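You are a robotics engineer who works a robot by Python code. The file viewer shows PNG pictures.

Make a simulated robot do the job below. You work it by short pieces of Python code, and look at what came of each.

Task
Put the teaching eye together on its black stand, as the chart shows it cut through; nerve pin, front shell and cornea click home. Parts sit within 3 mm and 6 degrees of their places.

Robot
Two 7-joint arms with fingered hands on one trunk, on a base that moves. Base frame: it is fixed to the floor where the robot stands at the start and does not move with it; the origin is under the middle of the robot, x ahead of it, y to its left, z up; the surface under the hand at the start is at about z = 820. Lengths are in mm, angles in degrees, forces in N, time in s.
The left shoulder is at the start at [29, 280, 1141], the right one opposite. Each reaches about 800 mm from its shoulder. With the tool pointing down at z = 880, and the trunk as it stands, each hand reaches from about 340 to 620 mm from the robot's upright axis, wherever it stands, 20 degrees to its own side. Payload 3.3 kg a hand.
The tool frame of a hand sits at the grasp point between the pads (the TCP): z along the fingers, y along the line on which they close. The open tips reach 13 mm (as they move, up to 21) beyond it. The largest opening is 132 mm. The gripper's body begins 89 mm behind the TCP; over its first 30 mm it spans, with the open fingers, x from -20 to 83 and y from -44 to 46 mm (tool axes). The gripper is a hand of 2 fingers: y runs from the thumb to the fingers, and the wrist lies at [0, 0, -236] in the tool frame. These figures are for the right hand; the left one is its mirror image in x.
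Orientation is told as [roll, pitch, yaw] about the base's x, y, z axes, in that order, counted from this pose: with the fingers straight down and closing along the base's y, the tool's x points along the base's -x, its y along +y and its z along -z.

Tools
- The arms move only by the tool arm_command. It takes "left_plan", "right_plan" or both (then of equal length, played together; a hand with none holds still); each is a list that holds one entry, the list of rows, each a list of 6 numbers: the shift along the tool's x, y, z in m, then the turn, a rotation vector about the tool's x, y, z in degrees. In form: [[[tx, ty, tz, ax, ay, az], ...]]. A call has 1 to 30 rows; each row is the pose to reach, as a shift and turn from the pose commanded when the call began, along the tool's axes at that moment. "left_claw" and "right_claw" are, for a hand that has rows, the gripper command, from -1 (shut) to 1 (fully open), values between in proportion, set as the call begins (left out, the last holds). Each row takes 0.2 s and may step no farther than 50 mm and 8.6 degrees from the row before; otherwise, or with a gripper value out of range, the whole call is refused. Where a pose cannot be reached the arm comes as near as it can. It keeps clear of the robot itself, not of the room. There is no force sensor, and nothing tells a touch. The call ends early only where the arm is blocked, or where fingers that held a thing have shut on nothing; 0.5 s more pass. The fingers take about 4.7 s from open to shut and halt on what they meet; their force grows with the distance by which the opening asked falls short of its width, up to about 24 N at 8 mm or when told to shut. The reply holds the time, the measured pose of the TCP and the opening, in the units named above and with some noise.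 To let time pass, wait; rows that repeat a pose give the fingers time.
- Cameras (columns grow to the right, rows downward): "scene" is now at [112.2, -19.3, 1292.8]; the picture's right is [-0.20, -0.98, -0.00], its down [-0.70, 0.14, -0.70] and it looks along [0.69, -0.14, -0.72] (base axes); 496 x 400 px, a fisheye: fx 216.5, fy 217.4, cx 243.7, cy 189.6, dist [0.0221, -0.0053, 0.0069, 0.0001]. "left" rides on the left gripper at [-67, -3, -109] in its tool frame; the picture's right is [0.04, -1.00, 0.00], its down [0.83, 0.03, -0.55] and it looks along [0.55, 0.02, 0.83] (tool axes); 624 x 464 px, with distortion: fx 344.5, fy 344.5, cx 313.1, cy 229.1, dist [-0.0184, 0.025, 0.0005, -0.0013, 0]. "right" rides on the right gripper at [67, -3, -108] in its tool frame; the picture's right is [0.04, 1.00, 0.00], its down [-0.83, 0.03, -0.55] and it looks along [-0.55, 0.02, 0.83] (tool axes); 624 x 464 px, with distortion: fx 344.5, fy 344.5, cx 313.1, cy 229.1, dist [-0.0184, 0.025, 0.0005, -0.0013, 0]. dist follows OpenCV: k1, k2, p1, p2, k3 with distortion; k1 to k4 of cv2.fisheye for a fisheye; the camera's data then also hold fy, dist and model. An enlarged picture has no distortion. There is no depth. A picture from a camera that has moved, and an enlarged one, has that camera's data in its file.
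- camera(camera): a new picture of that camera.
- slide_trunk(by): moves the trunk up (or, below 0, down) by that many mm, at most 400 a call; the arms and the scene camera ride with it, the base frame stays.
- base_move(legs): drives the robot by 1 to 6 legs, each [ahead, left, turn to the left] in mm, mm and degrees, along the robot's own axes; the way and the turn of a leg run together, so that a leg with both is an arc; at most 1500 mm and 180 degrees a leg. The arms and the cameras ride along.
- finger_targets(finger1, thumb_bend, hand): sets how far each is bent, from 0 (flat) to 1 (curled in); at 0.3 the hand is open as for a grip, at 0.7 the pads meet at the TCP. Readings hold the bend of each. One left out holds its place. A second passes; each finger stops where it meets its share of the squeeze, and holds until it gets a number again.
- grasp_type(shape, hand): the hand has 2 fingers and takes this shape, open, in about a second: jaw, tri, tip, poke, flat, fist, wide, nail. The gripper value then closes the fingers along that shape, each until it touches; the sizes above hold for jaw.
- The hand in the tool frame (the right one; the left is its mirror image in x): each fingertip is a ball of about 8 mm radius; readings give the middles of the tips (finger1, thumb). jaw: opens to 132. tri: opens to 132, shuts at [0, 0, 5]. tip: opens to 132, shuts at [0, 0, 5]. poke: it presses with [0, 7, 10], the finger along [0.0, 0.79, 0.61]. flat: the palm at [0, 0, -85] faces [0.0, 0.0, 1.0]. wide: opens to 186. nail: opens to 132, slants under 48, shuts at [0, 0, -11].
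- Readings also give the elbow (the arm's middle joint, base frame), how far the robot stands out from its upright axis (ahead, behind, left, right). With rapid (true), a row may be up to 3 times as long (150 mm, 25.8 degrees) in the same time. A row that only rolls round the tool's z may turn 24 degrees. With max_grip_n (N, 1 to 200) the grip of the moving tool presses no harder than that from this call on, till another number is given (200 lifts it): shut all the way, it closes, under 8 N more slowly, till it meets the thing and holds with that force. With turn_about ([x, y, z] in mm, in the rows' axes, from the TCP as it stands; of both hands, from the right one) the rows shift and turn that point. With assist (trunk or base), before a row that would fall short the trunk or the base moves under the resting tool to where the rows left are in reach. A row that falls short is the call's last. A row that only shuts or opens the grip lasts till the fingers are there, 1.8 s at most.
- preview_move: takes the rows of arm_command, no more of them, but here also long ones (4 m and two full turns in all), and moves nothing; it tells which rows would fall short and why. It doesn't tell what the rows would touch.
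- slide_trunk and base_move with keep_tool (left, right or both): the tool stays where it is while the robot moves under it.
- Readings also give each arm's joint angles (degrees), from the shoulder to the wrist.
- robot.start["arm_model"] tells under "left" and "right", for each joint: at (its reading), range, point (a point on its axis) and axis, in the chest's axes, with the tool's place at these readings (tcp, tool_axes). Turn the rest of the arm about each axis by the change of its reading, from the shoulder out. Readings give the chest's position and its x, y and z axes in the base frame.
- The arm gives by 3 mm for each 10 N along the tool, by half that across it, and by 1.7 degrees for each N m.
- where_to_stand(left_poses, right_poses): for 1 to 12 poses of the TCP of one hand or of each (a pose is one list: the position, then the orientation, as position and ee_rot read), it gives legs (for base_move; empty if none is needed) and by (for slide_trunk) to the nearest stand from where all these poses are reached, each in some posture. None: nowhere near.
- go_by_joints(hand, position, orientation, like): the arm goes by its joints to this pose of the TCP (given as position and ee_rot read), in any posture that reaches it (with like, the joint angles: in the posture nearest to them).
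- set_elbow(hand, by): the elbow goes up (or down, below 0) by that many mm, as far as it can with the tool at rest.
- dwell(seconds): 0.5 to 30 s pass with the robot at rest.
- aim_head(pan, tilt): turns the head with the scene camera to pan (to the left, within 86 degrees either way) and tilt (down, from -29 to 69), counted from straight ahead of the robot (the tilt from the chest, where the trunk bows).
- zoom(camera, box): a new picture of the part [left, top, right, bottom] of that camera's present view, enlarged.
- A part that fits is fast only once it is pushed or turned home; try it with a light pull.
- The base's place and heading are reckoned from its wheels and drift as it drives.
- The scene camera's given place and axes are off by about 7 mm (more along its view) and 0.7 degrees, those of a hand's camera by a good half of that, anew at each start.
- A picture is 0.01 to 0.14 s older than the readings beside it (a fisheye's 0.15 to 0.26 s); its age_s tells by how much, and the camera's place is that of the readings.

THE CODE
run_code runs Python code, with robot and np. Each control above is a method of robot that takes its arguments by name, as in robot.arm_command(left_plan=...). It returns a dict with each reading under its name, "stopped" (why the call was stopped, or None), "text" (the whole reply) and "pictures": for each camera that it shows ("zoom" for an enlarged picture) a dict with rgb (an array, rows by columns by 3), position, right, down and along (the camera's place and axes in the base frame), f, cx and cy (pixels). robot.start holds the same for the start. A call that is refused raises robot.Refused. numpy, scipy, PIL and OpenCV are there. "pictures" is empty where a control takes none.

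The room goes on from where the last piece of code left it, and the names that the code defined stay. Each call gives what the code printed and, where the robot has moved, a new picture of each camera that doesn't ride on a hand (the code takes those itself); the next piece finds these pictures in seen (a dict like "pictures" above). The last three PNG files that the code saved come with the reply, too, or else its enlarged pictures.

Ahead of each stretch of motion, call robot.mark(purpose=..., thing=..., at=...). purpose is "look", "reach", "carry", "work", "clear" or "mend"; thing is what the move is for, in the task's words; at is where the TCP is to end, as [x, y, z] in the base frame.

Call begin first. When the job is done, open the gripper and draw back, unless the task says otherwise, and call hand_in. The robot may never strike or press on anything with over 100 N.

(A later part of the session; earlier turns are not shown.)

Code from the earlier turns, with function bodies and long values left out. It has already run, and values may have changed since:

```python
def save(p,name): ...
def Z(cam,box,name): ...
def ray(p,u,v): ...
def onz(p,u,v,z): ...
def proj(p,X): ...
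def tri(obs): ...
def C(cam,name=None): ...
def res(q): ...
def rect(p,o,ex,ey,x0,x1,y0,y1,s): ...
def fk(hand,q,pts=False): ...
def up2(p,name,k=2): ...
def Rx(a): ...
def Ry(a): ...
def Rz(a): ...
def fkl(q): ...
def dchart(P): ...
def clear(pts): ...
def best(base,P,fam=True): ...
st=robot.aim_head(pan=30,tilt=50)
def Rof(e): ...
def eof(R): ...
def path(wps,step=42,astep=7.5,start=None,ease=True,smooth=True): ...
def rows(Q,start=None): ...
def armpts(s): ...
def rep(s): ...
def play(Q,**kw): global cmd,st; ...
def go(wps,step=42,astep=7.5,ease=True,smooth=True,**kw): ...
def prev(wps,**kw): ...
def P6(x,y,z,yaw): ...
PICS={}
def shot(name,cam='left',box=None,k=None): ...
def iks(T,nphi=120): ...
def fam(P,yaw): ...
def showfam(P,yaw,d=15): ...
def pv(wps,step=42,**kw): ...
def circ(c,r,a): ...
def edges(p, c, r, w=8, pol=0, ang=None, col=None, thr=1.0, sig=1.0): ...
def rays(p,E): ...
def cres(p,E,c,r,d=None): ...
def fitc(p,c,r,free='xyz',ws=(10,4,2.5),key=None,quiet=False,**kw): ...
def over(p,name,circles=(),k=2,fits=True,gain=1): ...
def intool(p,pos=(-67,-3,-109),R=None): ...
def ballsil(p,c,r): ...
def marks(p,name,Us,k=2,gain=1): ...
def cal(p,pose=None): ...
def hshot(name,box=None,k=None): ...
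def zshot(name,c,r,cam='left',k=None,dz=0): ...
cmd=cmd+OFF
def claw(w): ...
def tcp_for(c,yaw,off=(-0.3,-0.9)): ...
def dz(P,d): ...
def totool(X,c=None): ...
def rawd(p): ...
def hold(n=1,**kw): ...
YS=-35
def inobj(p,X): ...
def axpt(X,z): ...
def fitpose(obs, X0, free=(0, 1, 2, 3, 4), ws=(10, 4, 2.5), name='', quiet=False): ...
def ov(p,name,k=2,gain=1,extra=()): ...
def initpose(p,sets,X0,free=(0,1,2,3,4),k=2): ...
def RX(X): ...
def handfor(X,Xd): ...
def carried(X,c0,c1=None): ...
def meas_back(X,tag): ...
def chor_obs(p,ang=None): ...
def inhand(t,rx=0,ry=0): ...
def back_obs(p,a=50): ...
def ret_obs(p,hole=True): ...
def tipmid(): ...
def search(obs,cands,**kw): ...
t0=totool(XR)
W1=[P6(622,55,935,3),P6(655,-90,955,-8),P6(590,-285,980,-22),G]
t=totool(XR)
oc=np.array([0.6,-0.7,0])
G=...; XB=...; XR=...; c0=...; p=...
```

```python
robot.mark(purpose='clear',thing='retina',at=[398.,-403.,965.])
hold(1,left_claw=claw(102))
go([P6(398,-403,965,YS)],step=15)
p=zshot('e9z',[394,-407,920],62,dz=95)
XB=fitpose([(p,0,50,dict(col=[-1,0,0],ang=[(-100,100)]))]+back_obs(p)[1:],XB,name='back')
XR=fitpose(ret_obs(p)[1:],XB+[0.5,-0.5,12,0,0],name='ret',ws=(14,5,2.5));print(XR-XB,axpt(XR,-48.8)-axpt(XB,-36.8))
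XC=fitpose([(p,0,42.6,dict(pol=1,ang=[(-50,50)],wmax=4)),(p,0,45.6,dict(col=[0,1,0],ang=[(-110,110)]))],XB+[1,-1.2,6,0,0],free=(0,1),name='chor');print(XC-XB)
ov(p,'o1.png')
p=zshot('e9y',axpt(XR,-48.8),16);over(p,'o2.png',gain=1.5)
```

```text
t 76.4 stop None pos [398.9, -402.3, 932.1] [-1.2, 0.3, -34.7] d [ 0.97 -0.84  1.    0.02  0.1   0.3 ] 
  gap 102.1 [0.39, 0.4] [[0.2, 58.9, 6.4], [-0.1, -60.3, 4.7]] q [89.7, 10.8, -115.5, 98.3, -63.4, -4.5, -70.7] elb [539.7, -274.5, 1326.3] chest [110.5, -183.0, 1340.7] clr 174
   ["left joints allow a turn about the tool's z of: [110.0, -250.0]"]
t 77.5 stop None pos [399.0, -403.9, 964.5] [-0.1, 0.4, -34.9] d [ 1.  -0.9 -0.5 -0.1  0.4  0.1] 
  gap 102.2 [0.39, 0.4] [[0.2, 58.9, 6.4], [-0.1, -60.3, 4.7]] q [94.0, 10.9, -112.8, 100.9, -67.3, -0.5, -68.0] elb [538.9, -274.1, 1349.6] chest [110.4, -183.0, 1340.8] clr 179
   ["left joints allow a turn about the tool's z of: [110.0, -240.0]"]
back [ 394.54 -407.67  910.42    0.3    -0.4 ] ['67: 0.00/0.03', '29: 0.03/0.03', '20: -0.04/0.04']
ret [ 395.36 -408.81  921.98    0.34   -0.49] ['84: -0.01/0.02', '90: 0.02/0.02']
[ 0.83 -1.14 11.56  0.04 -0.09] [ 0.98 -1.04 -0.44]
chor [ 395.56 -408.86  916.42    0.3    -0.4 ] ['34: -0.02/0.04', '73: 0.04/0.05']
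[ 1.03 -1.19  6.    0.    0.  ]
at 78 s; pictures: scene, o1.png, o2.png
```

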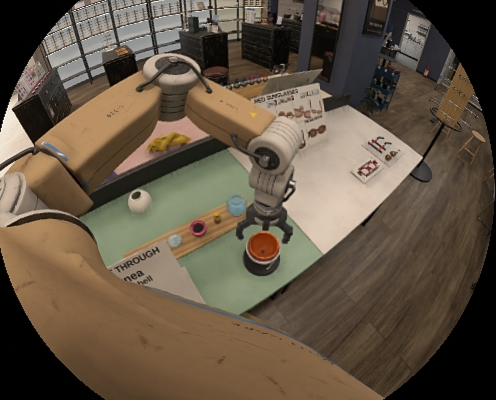

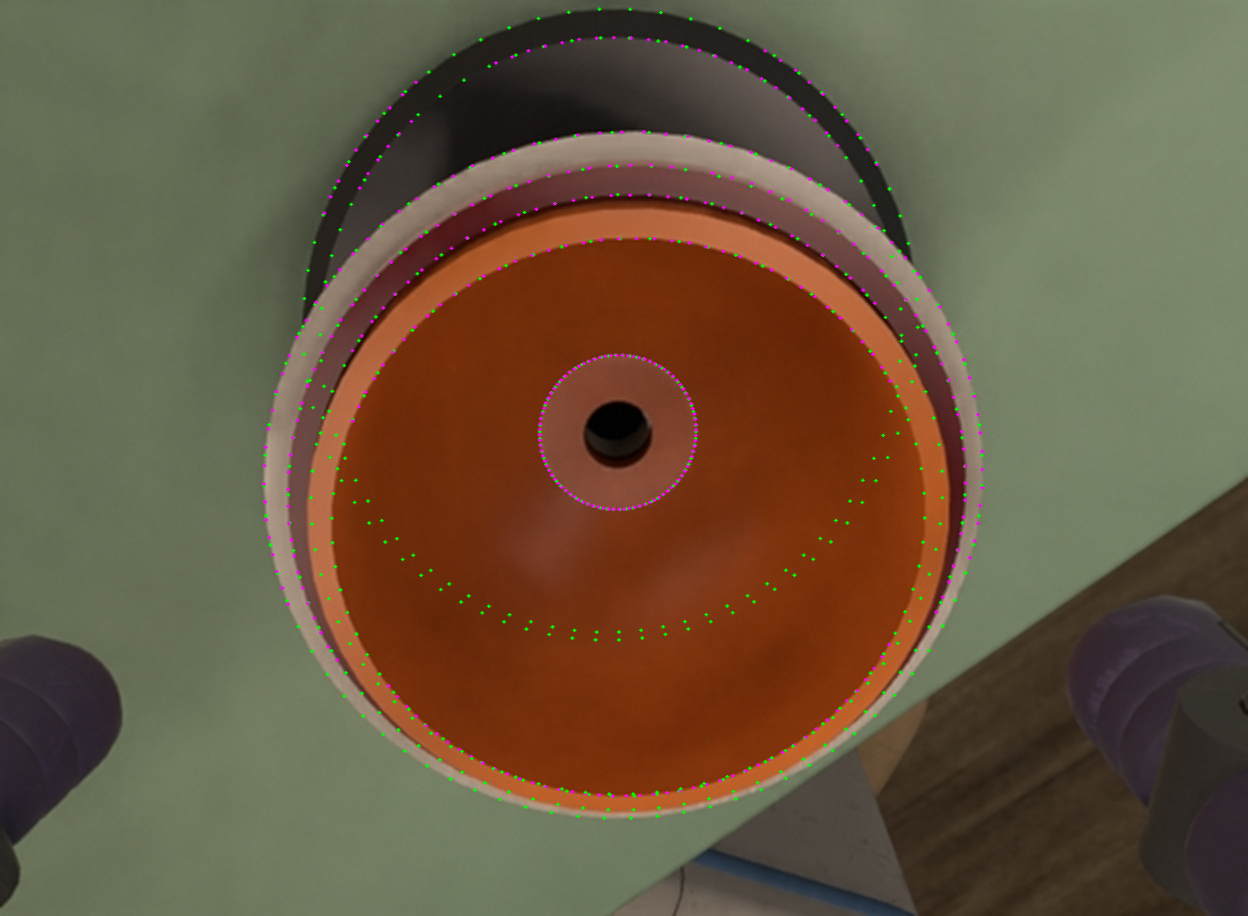

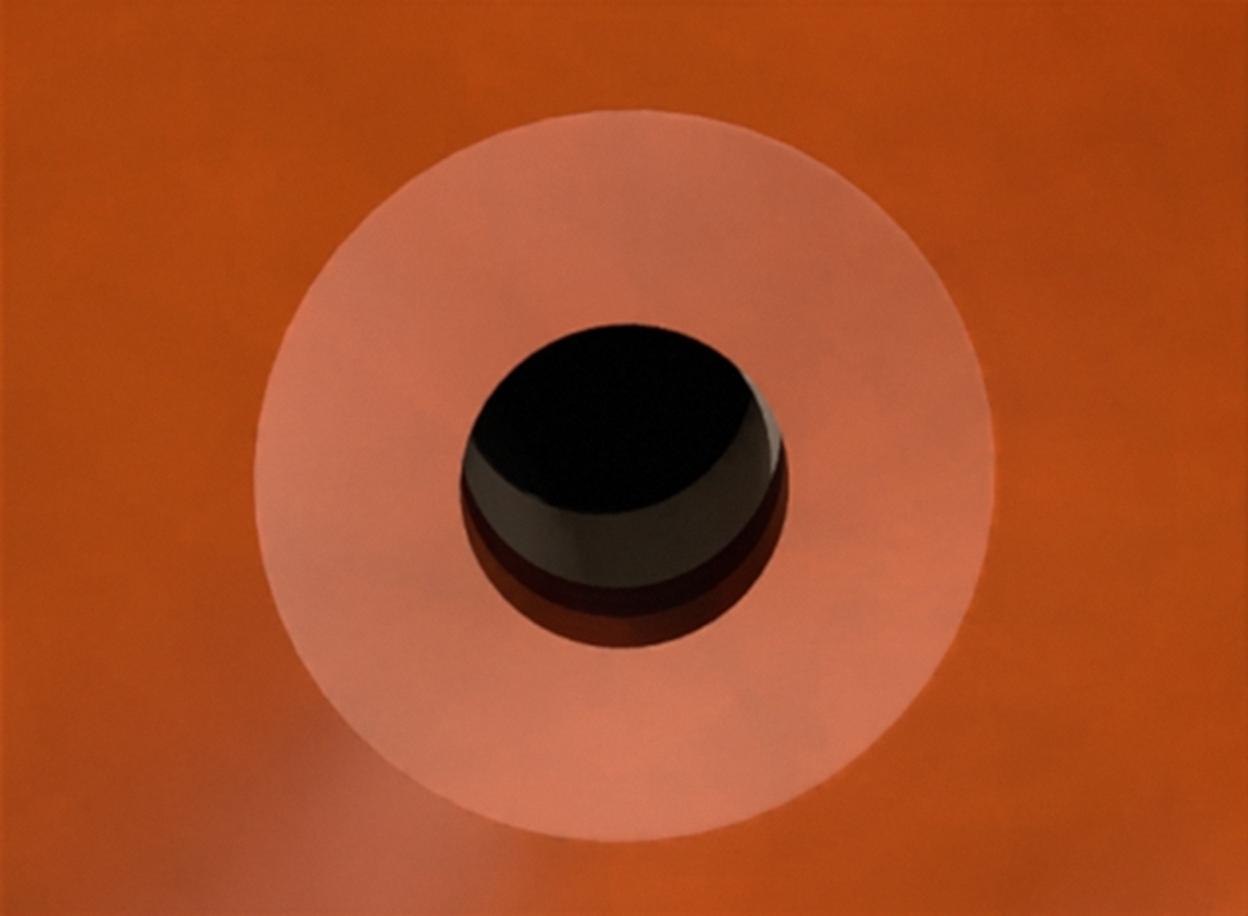

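```python
XB1=XB.copy();XR1=XR.copy()
sp=seen['scene'];ps=zshot('g0s',[592,-335,880],40,'scene',dz=55)
im=ps['rgb'].astype(int);m=(im[...,0]>110)&(im[...,2]<45)&(im[...,1]>85);vv,uu=np.nonzero(m);print(uu.mean(),vv.mean(),onz(ps,uu.mean(),vv.mean(),870))
print(tri([(ps,uu.mean(),vv.mean()),(PICS['d0b'],1135/2,590/2)]))
robot.mark(purpose='reach',thing='optic nerve pin',at=[588.,-337.,875.])
go([P6(480,-375,965,-38),P6(588,-337,935,-42)],step=22,left_claw=claw(36),max_grip_n=12)
b=hshot('g0',k=2)
```

```text
252.51180438448566 224.393760539629 [ 591.27 -336.63  870.  ]
(array([ 591.55, -337.86,  869.96]), [1.2120273459620268, 1.2120273459619746])
t 80.7 stop None pos [588.0, -338.6, 935.2] [0.1, -0.1, -41.8] d [ 0.  -1.6  0.2  0.1 -0.1  0.2] 
  gap 36.6 [0.59, 0.59] [[0.0, 25.3, 4.8], [0.7, -26.5, 4.9]] q [95.0, 37.6, -124.5, 94.4, -58.2, 1.3, -108.2] elb [622.8, -169.7, 1350.8] chest [111.6, -182.7, 1341.6] clr 165
   ["left joints allow a turn about the tool's z of: [70.0, -290.0]"]
at 81 s; pictures: scene, g0.png
```

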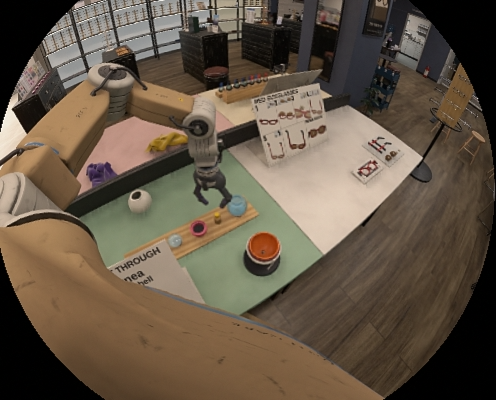

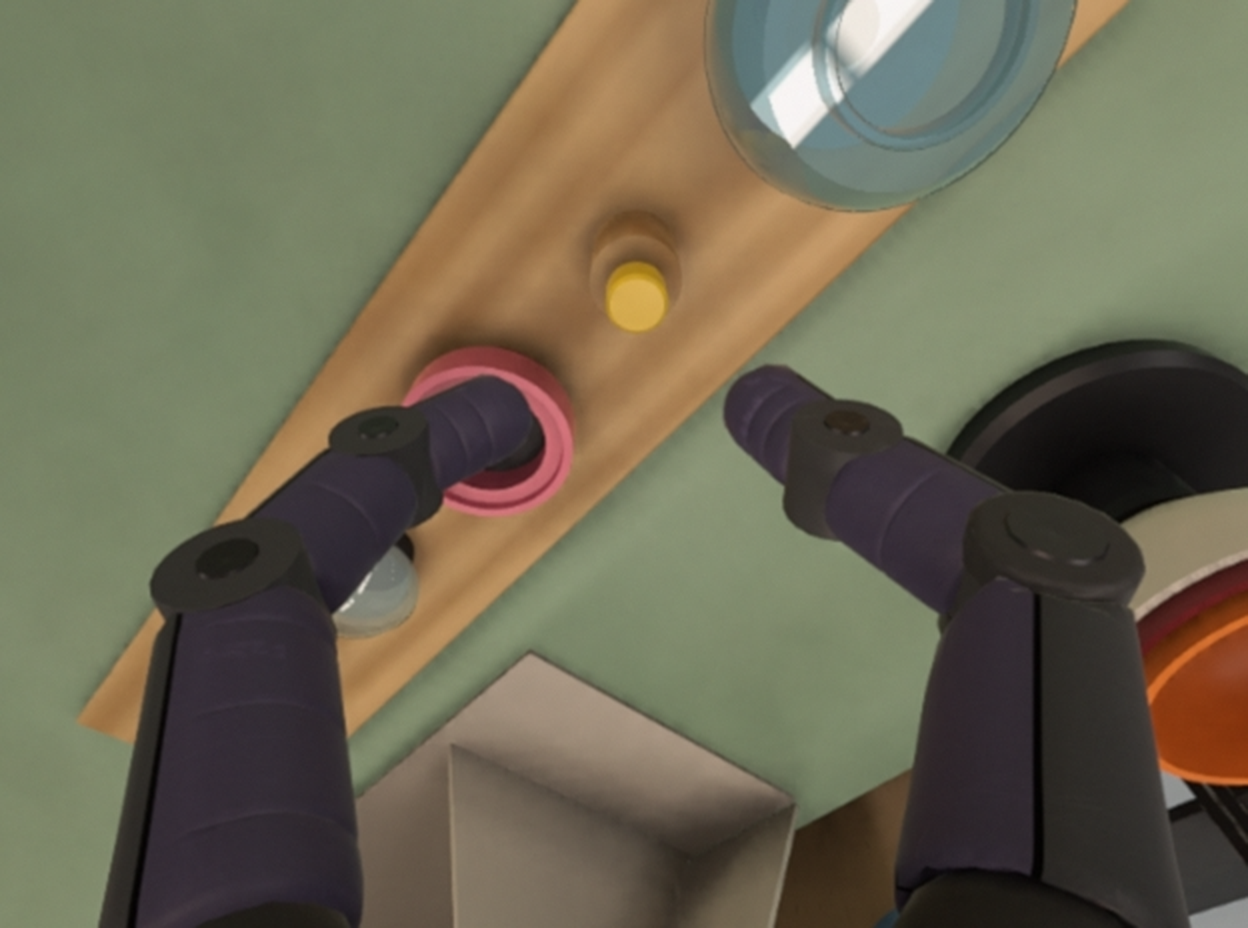

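```python
def onx(p,u,v,x):
    o,d=ray(intool(p),u,v);return o+d*(x-o[0])/d[0]
for nm,pts in (('g0',[(378,427),(228,557),(846,422),(1057,540)]),('a0',[(184,451),(135,587),(1078,420),(1120,550)]),('e0',[(226,446),(118,593),(1015,420),(1164,562)])):
    print(nm,[onx(PICS[nm],u/2,v/2,x)[1:] for (u,v),x in zip(pts,(-11.5,-12.5,-12,-15))])
p=hshot('g0z',box=[265,95,370,175],k=2)
hshot('g0v',box=[345,0,545,115],k=2)
zshot('g0h',[588,-337,1030],75,'scene',k=2,dz=190);
```

```text
g0 [array([ 39.36, -13.8 ]), array([ 47.92, -45.69]), array([-34.45, -18.08]), array([-49.16, -50.07])]
a0 [array([ 68.25, -19.09]), array([ 56.5 , -50.48]), array([-68.84, -19.77]), array([-54.95, -52.  ])]
e0 [array([ 62.16, -18.03]), array([ 57.91, -51.38]), array([-59.73, -19.16]), array([-58.31, -54.06])]
at 81 s; pictures: g0z.png, g0v.png, g0h.png
```

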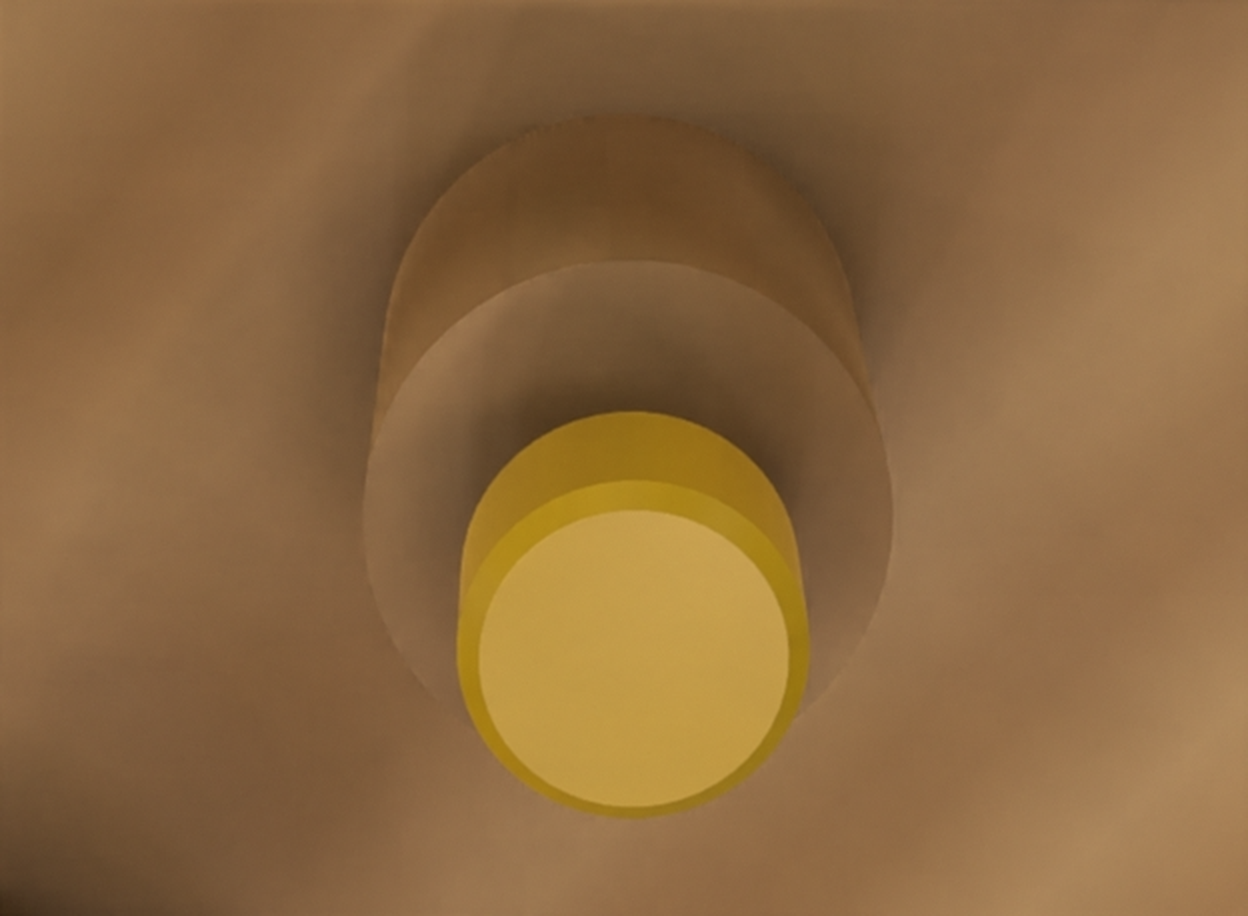

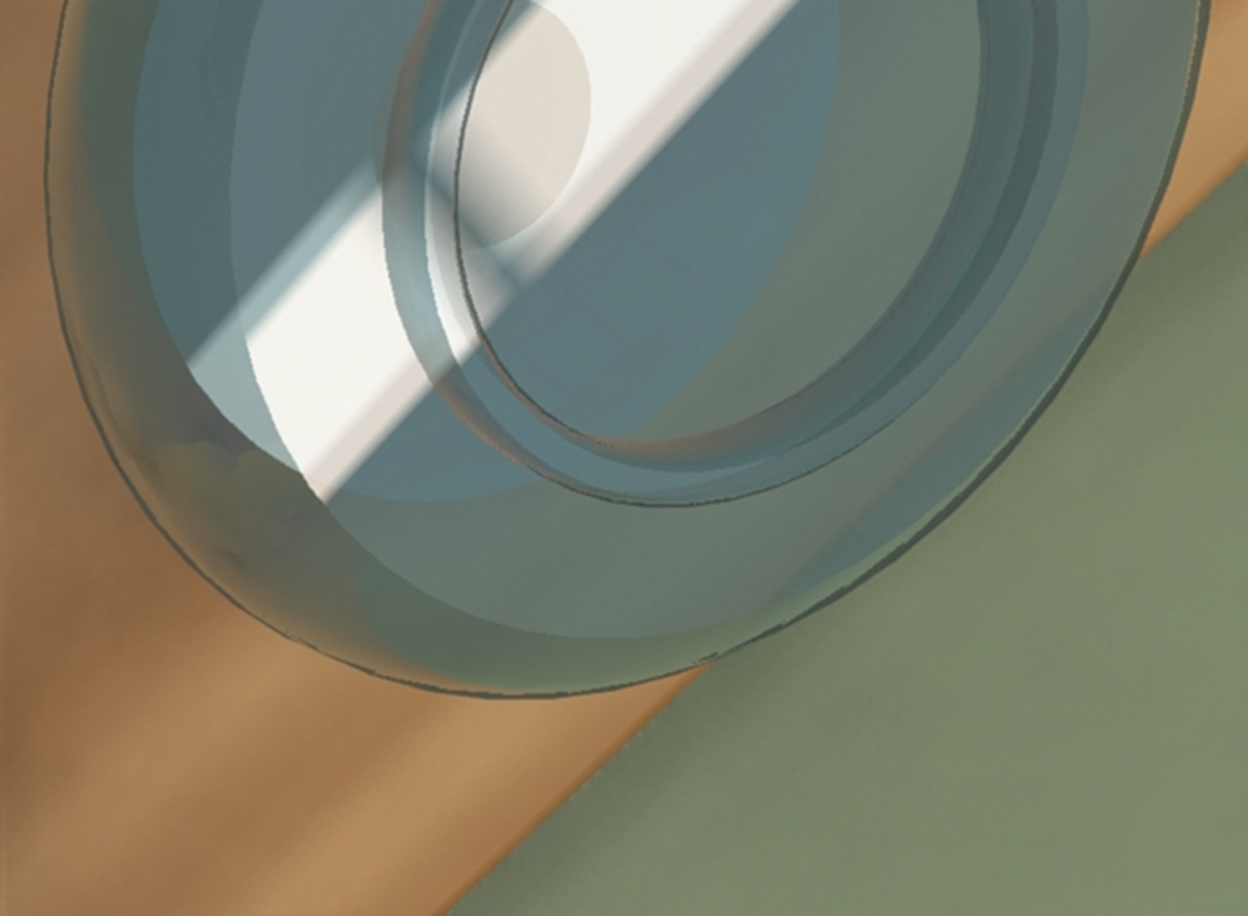

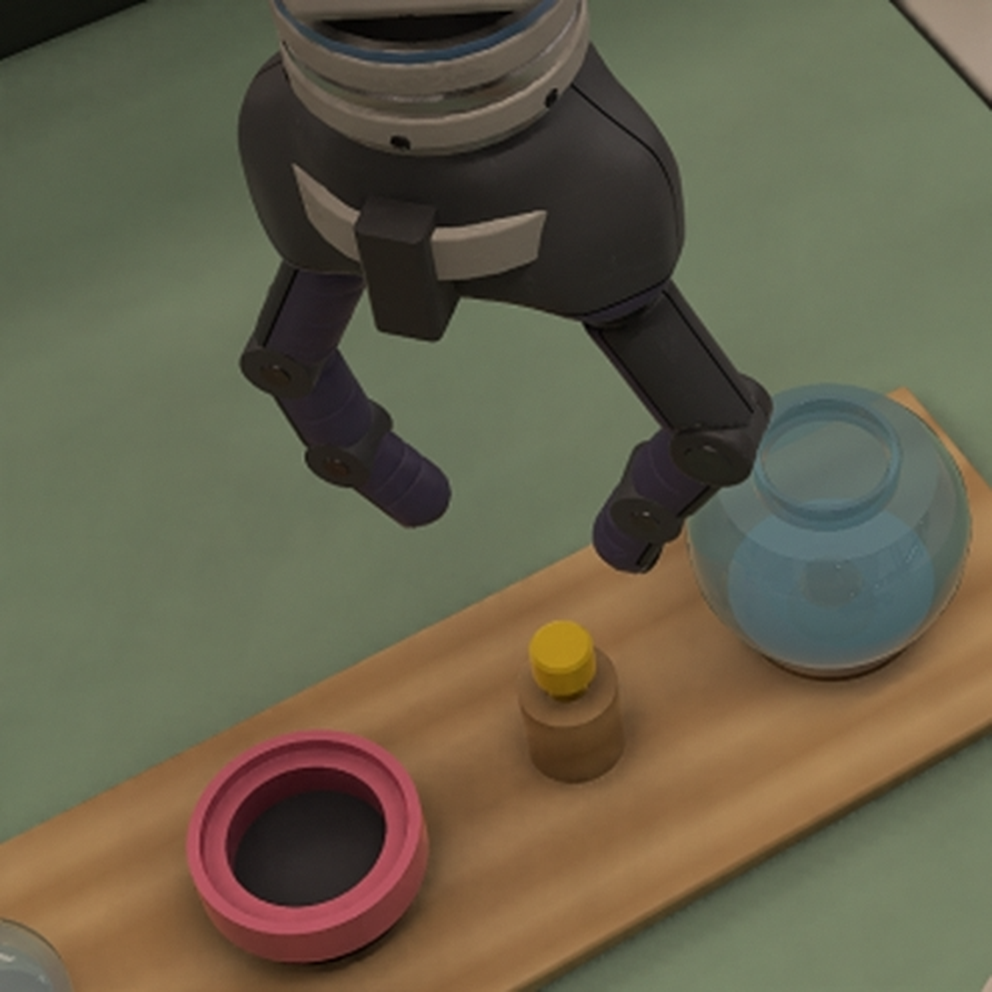

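```python
def pin_obs(p,sides=True): return [(p,0,7.0,dict(col=[0,0,-1],ang=None if sides else [(-45,45),(135,225)])),(p,-11,8.0,dict(col=[-0.5,-0.5,1],ang=[(-45,45)]))]
p=PICS['g0z']
XP=initpose(p,[(0,7,[(479,660),(789,655),(634,510),(634,807)])],[589,-338,875,0,0],free=(0,1,2))
XP=fitpose(pin_obs(p),XP,free=(0,1,2),name='pin',ws=(5,2.5));print(totool(XP))
x=fitc(p,XP[:3]-[0,0,1],8,'xyr',col=[-0.5,-0.5,1],ang=[(95,265)],key='a')
x=fitc(p,XP[:3]-[0,0,20],13,'xyz',pol=-1,ang=[(-80,80)],key='holder',thr=0.3)
print(tri([(p,*proj(p,XP[:3])[0]),(PICS['g0h'],561/2,646/2)]))
G=tcp_for([XP[0],XP[1],XP[2]+12],-42,off=(0.3,-0.6))
go([dz(G,15),G],step=12,left_claw=claw(28))
p=zshot('g1z',XP[:3],26,dz=15);XP2=fitpose(pin_obs(p),XP,free=(0,1,2),name='pin',ws=(20,6,2.5));print(totool(XP2));ov(p,'o1.png')
```

```text
pin [ 586.3  -340.78  873.8     0.      0.  ] ['90: 0.01/0.01', '30: -0.07/0.07']
[-1.26 -3.95 61.2 ]
g0z a [ 586.32 -340.78  872.8     7.99] n 57/57 rms 0.01
g0z holder [ 586.28 -340.66  855.71   13.  ] n 47/48 rms 0.03
(array([ 587.64, -338.53,  874.89]), [2.6951884211061063, 2.6951884211060513])
t 82.3 stop None pos [587.7, -340.2, 886.1] [0.1, 0.0, -41.7] d [0.78 0.33 0.3  0.1  0.   0.3 ] 
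  gap 28.4 [0.62, 0.61] [[0.9, 21.9, 4.8], [0.1, -23.3, 3.3]] q [87.5, 34.5, -125.6, 86.9, -52.7, -0.5, -111.2] elb [613.4, -180.0, 1315.2] chest [111.5, -182.8, 1341.6] clr 165
   ["left joints allow a turn about the tool's z of: [70.0, -300.0]"]
pin [ 585.9  -342.2   873.82    0.      0.  ] ['85: 0.02/0.03', '30: -0.03/0.03']
[-0.35 -1.92 11.98]
at 82 s; pictures: scene, o1.png
```

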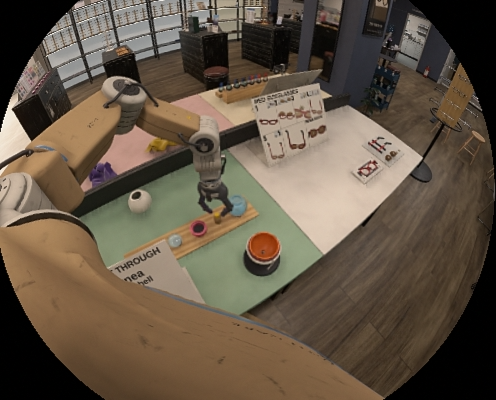

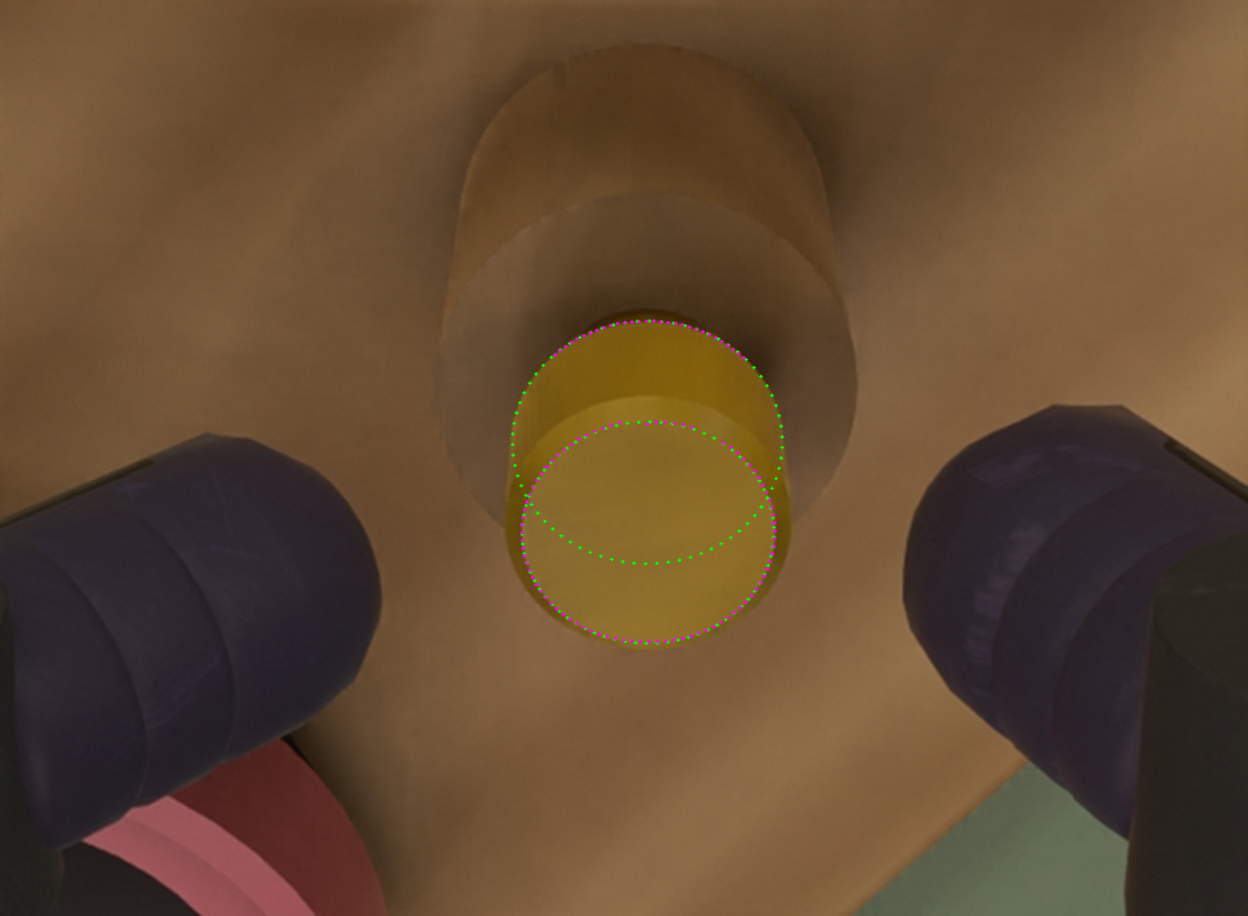

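```python
XP=XP2
G=tcp_for([XP[0],XP[1],XP[2]+0.6],-42,off=(0.0,-1.0))
go([dz(G,6),G],step=5)
p=zshot('g2z',XP[:3],26,dz=15);XP=fitpose(pin_obs(p),XP,free=(0,1,2),name='pin',ws=(20,6,2.5));t=totool(XP);print(t)
if abs(t[0])<0.8 and abs(t[1]+1.1)<1.5 and -1.2<t[2]<1.6:
    hold(1,left_claw=-1,max_grip_n=9)
    p=zshot('g3z',XP[:3],30,dz=15);XP=fitpose(pin_obs(p,False),XP,free=(0,1,2),name='pin',ws=(20,6,2.5));t=totool(XP);print(t)
ov(p,'o1.png')
```

```text
t 83.4 stop None pos [587.1, -342.4, 874.6] [0.1, 0.0, -41.8] d [ 0.53 -0.95  0.18  0.1   0.    0.2 ] 
  gap 28.6 [0.62, 0.61] [[0.9, 21.9, 4.8], [0.1, -23.3, 3.3]] q [85.8, 33.4, -125.8, 84.6, -51.5, -0.5, -112.0] elb [612.2, -183.5, 1308.8] chest [111.5, -182.8, 1341.6] clr 165
   ["left joints allow a turn about the tool's z of: [70.0, -300.0]"]
pin [ 585.79 -341.37  873.45    0.      0.  ] ['71: 0.02/0.03', '30: -0.03/0.04']
[ 0.63 -0.45  0.96]
t 84.9 stop None pos [587.4, -342.3, 874.6] [0.1, -0.1, -41.8] d [ 0.83 -0.85  0.18  0.1  -0.1   0.2 ] 
  gap 12.4 [0.67, 0.66] [[-0.2, 12.6, 4.8], [0.1, -14.1, 3.9]] q [85.8, 33.5, -125.8, 84.7, -51.5, -0.6, -111.9] elb [612.2, -183.5, 1308.8] chest [111.6, -182.8, 1341.6] clr 164
   ["left joints allow a turn about the tool's z of: [70.0, -300.0]"]
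pin [ 584.46 -342.14  871.45    0.      0.  ] ['24: 0.02/0.03', '15: -0.02/0.09']
[ 1.11 -1.92  2.96]
at 85 s; pictures: scene, o1.png
```

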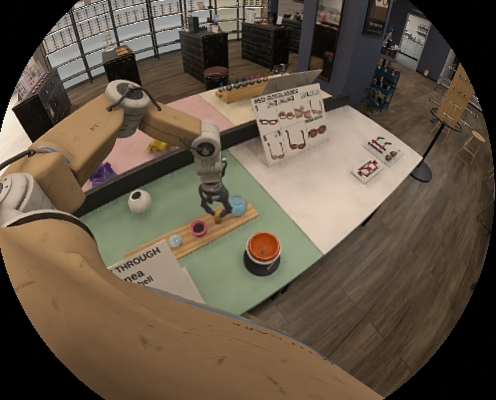

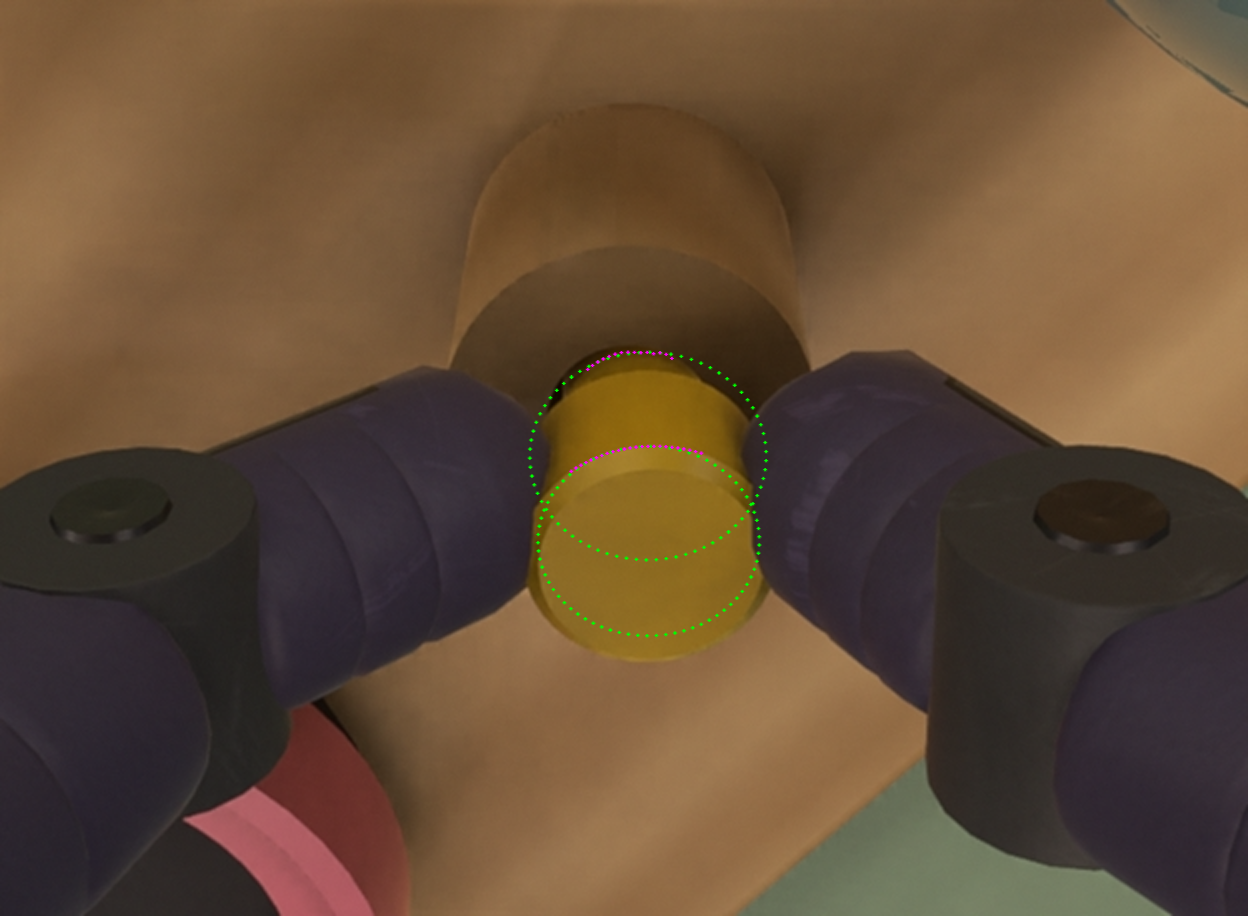

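```python
robot.mark(purpose='carry',thing='optic nerve pin',at=[395.,-408.,915.])
go([dz(cmd,42)],step=6)
p=hshot('g4z',box=[250,110,380,260],k=2)
if st['left_finger_gap']>9:
    G=tcp_for([XR1[0],XR1[1],981],YS,off=(1,-1.5))
    go([P6(555,-352,965,-41),P6(470,-382,982,-38),G],step=26)
    p=hshot('g5z',box=[250,110,380,260],k=2)
    ps=zshot('g5s',[397,-405,990],22,'scene',k=2,dz=55)
```

```text
t 87.0 stop None pos [586.7, -341.8, 916.7] [0.0, -0.1, -41.7] d [ 0.13 -0.35  0.28  0.   -0.1   0.3 ] 
  gap 12.3 [0.67, 0.66] [[0.5, 12.7, 4.9], [0.1, -14.1, 3.9]] q [91.8, 36.2, -124.2, 91.2, -56.6, 0.4, -109.4] elb [618.0, -172.4, 1333.3] chest [111.5, -182.7, 1341.6] clr 168
   ["left joints allow a turn about the tool's z of: [70.0, -290.0]"]
t 89.5 stop None pos [396.2, -410.2, 980.6] [-0.1, 0.1, -35.0] d [-0.84 -2.04 -0.4  -0.1   0.1   0.  ] 
  gap 12.3 [0.67, 0.66] [[0.5, 12.7, 4.9], [0.1, -14.1, 3.9]] q [95.9, 10.0, -111.5, 100.5, -68.8, 1.8, -67.6] elb [528.9, -277.3, 1358.9] chest [109.5, -182.8, 1341.0] clr 187
   ["left joints allow a turn about the tool's z of: [110.0, -240.0]"]
at 89 s; pictures: scene, g4z.png, g5z.png, g5s.png
```

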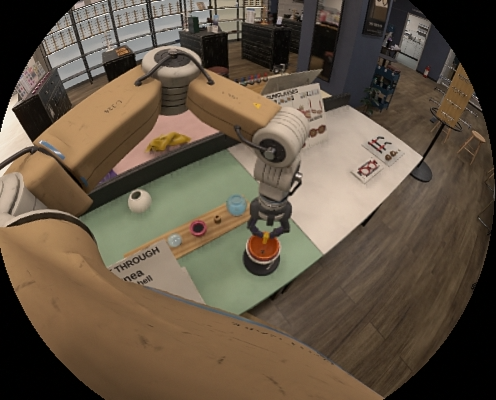

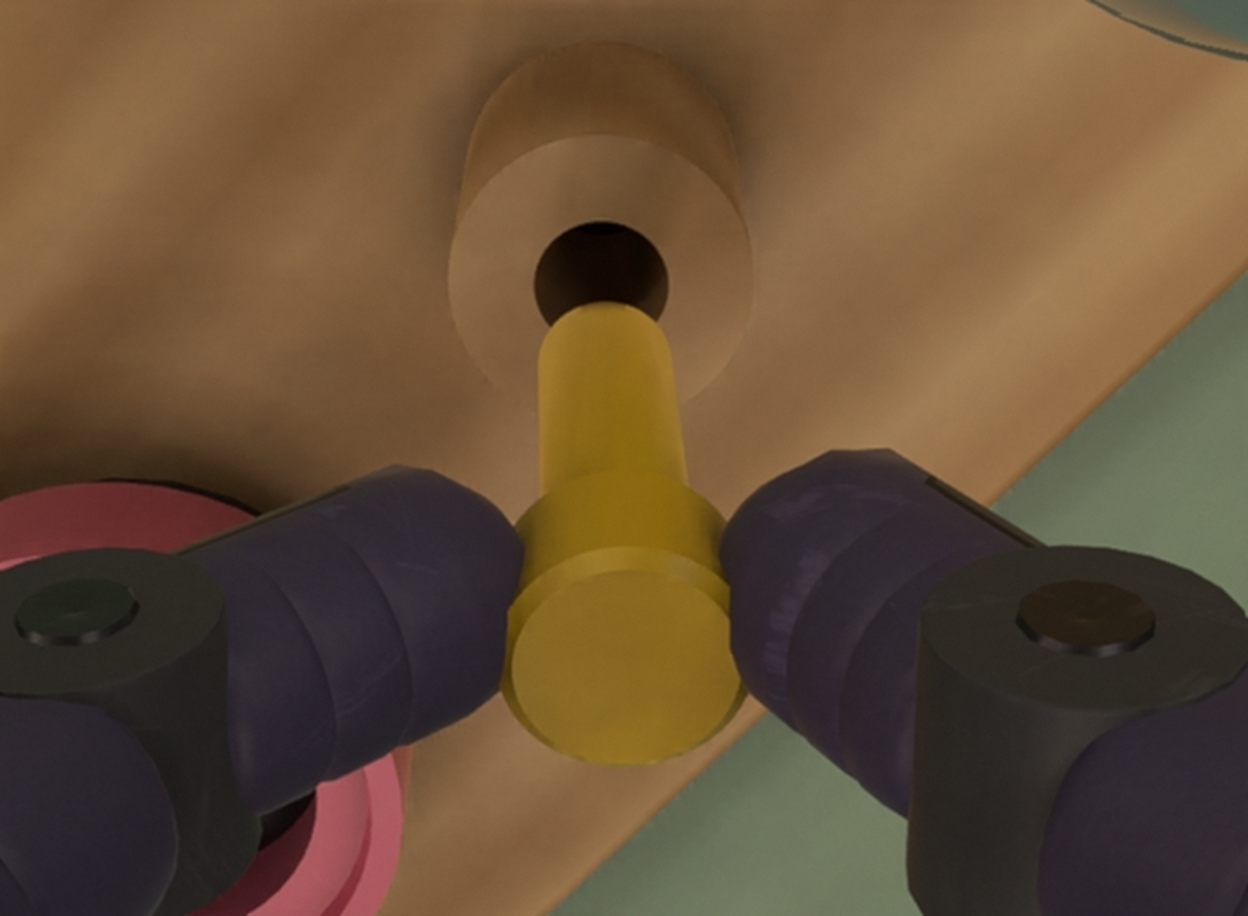

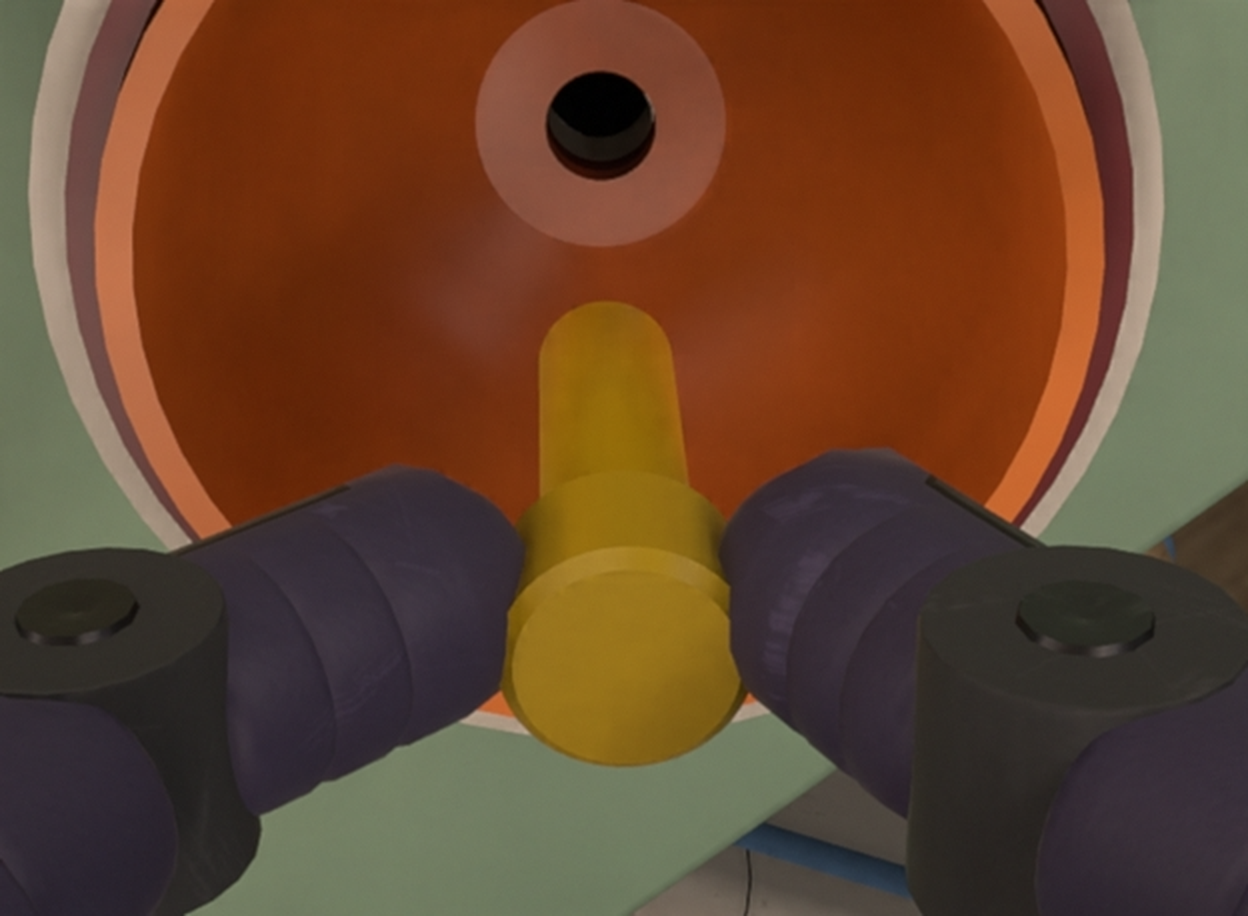

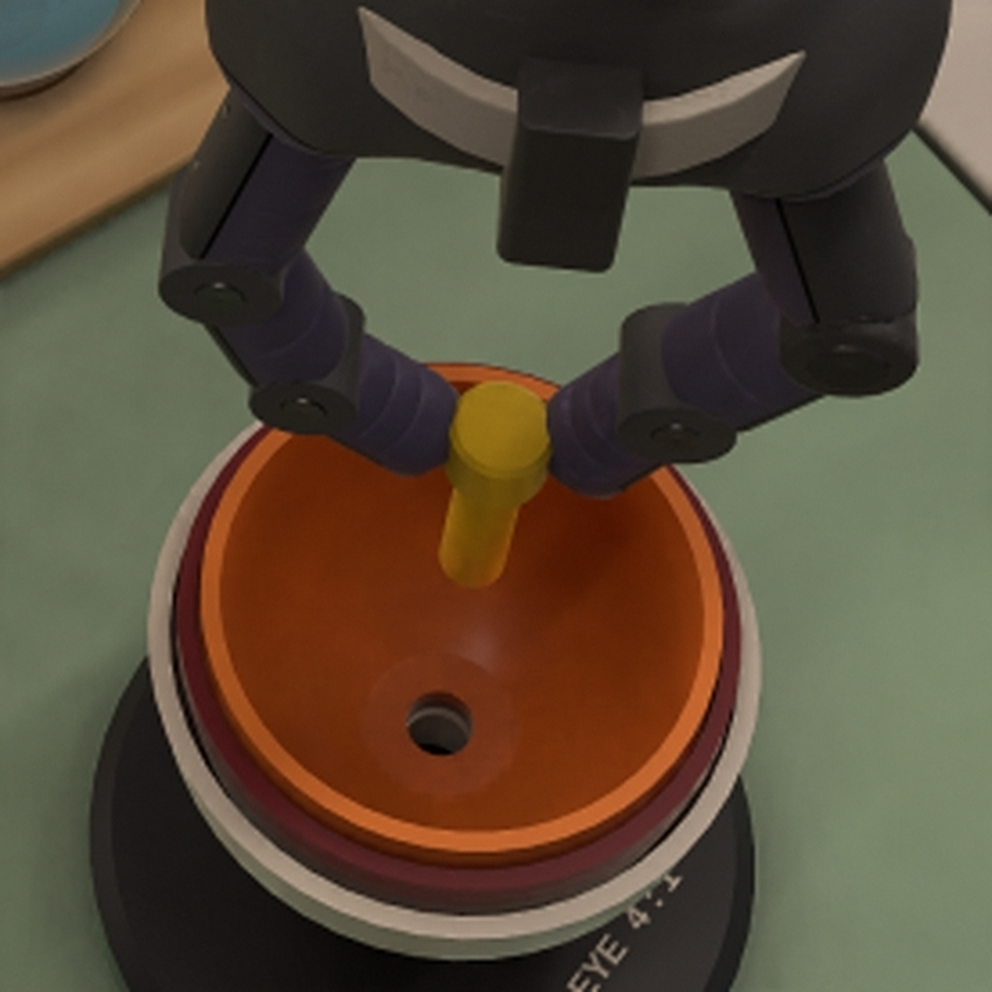

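```python
def pinh_obs(p): return [(p,0,7.0,dict(ang=[(-45,45)],wmax=4,thr=0.4)),(p,-1,8.0,dict(pol=-1,ang=[(-45,45)],wmax=4,thr=0.4)),(p,-1,8.0,dict(col=[0.8,-1,0.3],ang=[(125,235)])),(p,-45,5.1,dict(col=[0,-1,0],ang=[(-80,80)]))]
p=PICS['g5z']
XP=initpose(p,[(0,7,[(514,668),(626,571),(700,600),(550,735),(626,762),(715,722)]),(-45,5.1,[(604,301),(545,338),(663,333)])],inhand([0.6,-1.5,1]))
XP=fitpose(pinh_obs(p),XP,name='pin',ws=(4,2.5));print(totool(XP),totool(axpt(XP,-46)));ov(p,'o1.png')
pw=hshot('g5w',box=[170,0,460,270])
XR=fitpose(ret_obs(pw)[1:2]+[(p,-48.8,12.95,dict(col=[0,-0.5,-1])),(p,-48.8,5.65,dict(pol=1))],XR1,free=(0,1,2),name='ret');print(XR-XR1)
b=hshot('g5',k=2)
print(onx(p,76/2,607/2,-11.5),onx(p,1086/2,611/2,-12))
ps=PICS['g5s']
# head camera registered on the pin's top
q=dict(ps);o,d=ray(ps,501/2,428/2);q['position']=XP[:3]-d*np.linalg.norm(XP[:3]-o)
Rt=Rof(cmd[3:]);qt=dict(q);qt['position']=Rt.T@(q['position']-cmd[:3])
for k in('right','down','along'):qt[k]=Rt.T@q[k]
def onx2(u,v,x):
    o,d=ray(qt,u/2,v/2);return (o+d*(x-o[0])/d[0])[1:]
print(onx2(303,407,11.5),onx2(250,402,10.5),onx2(676,433,12),onx2(736,435,11),onx2(219,292,12.5),onx2(848,360,15))
```

```text
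pin [ 396.66 -410.48  984.85    1.52   -0.99] ['30: 0.01/0.03', '30: -0.01/0.01', '54: 0.01/0.01']
[-1.02 -2.12 -3.85] [-0.98 -0.66 42.12]
ret [ 395.54 -407.49  922.89    0.34   -0.49] ['51: 0.19/0.26', '78: -0.00/0.01', '90: 0.01/0.02']
[0.17 1.33 0.92 0.   0.  ]
[-11.5   28.   -11.89] [-12.   -24.83 -16.79]
[ 27.44 -26.71] [ 35.15 -24.54] [-25.37 -32.43] [-33.84 -31.97] [ 40.17 -58.44] [-44.86 -63.34]
at 89 s; pictures: o1.png, g5.png
```

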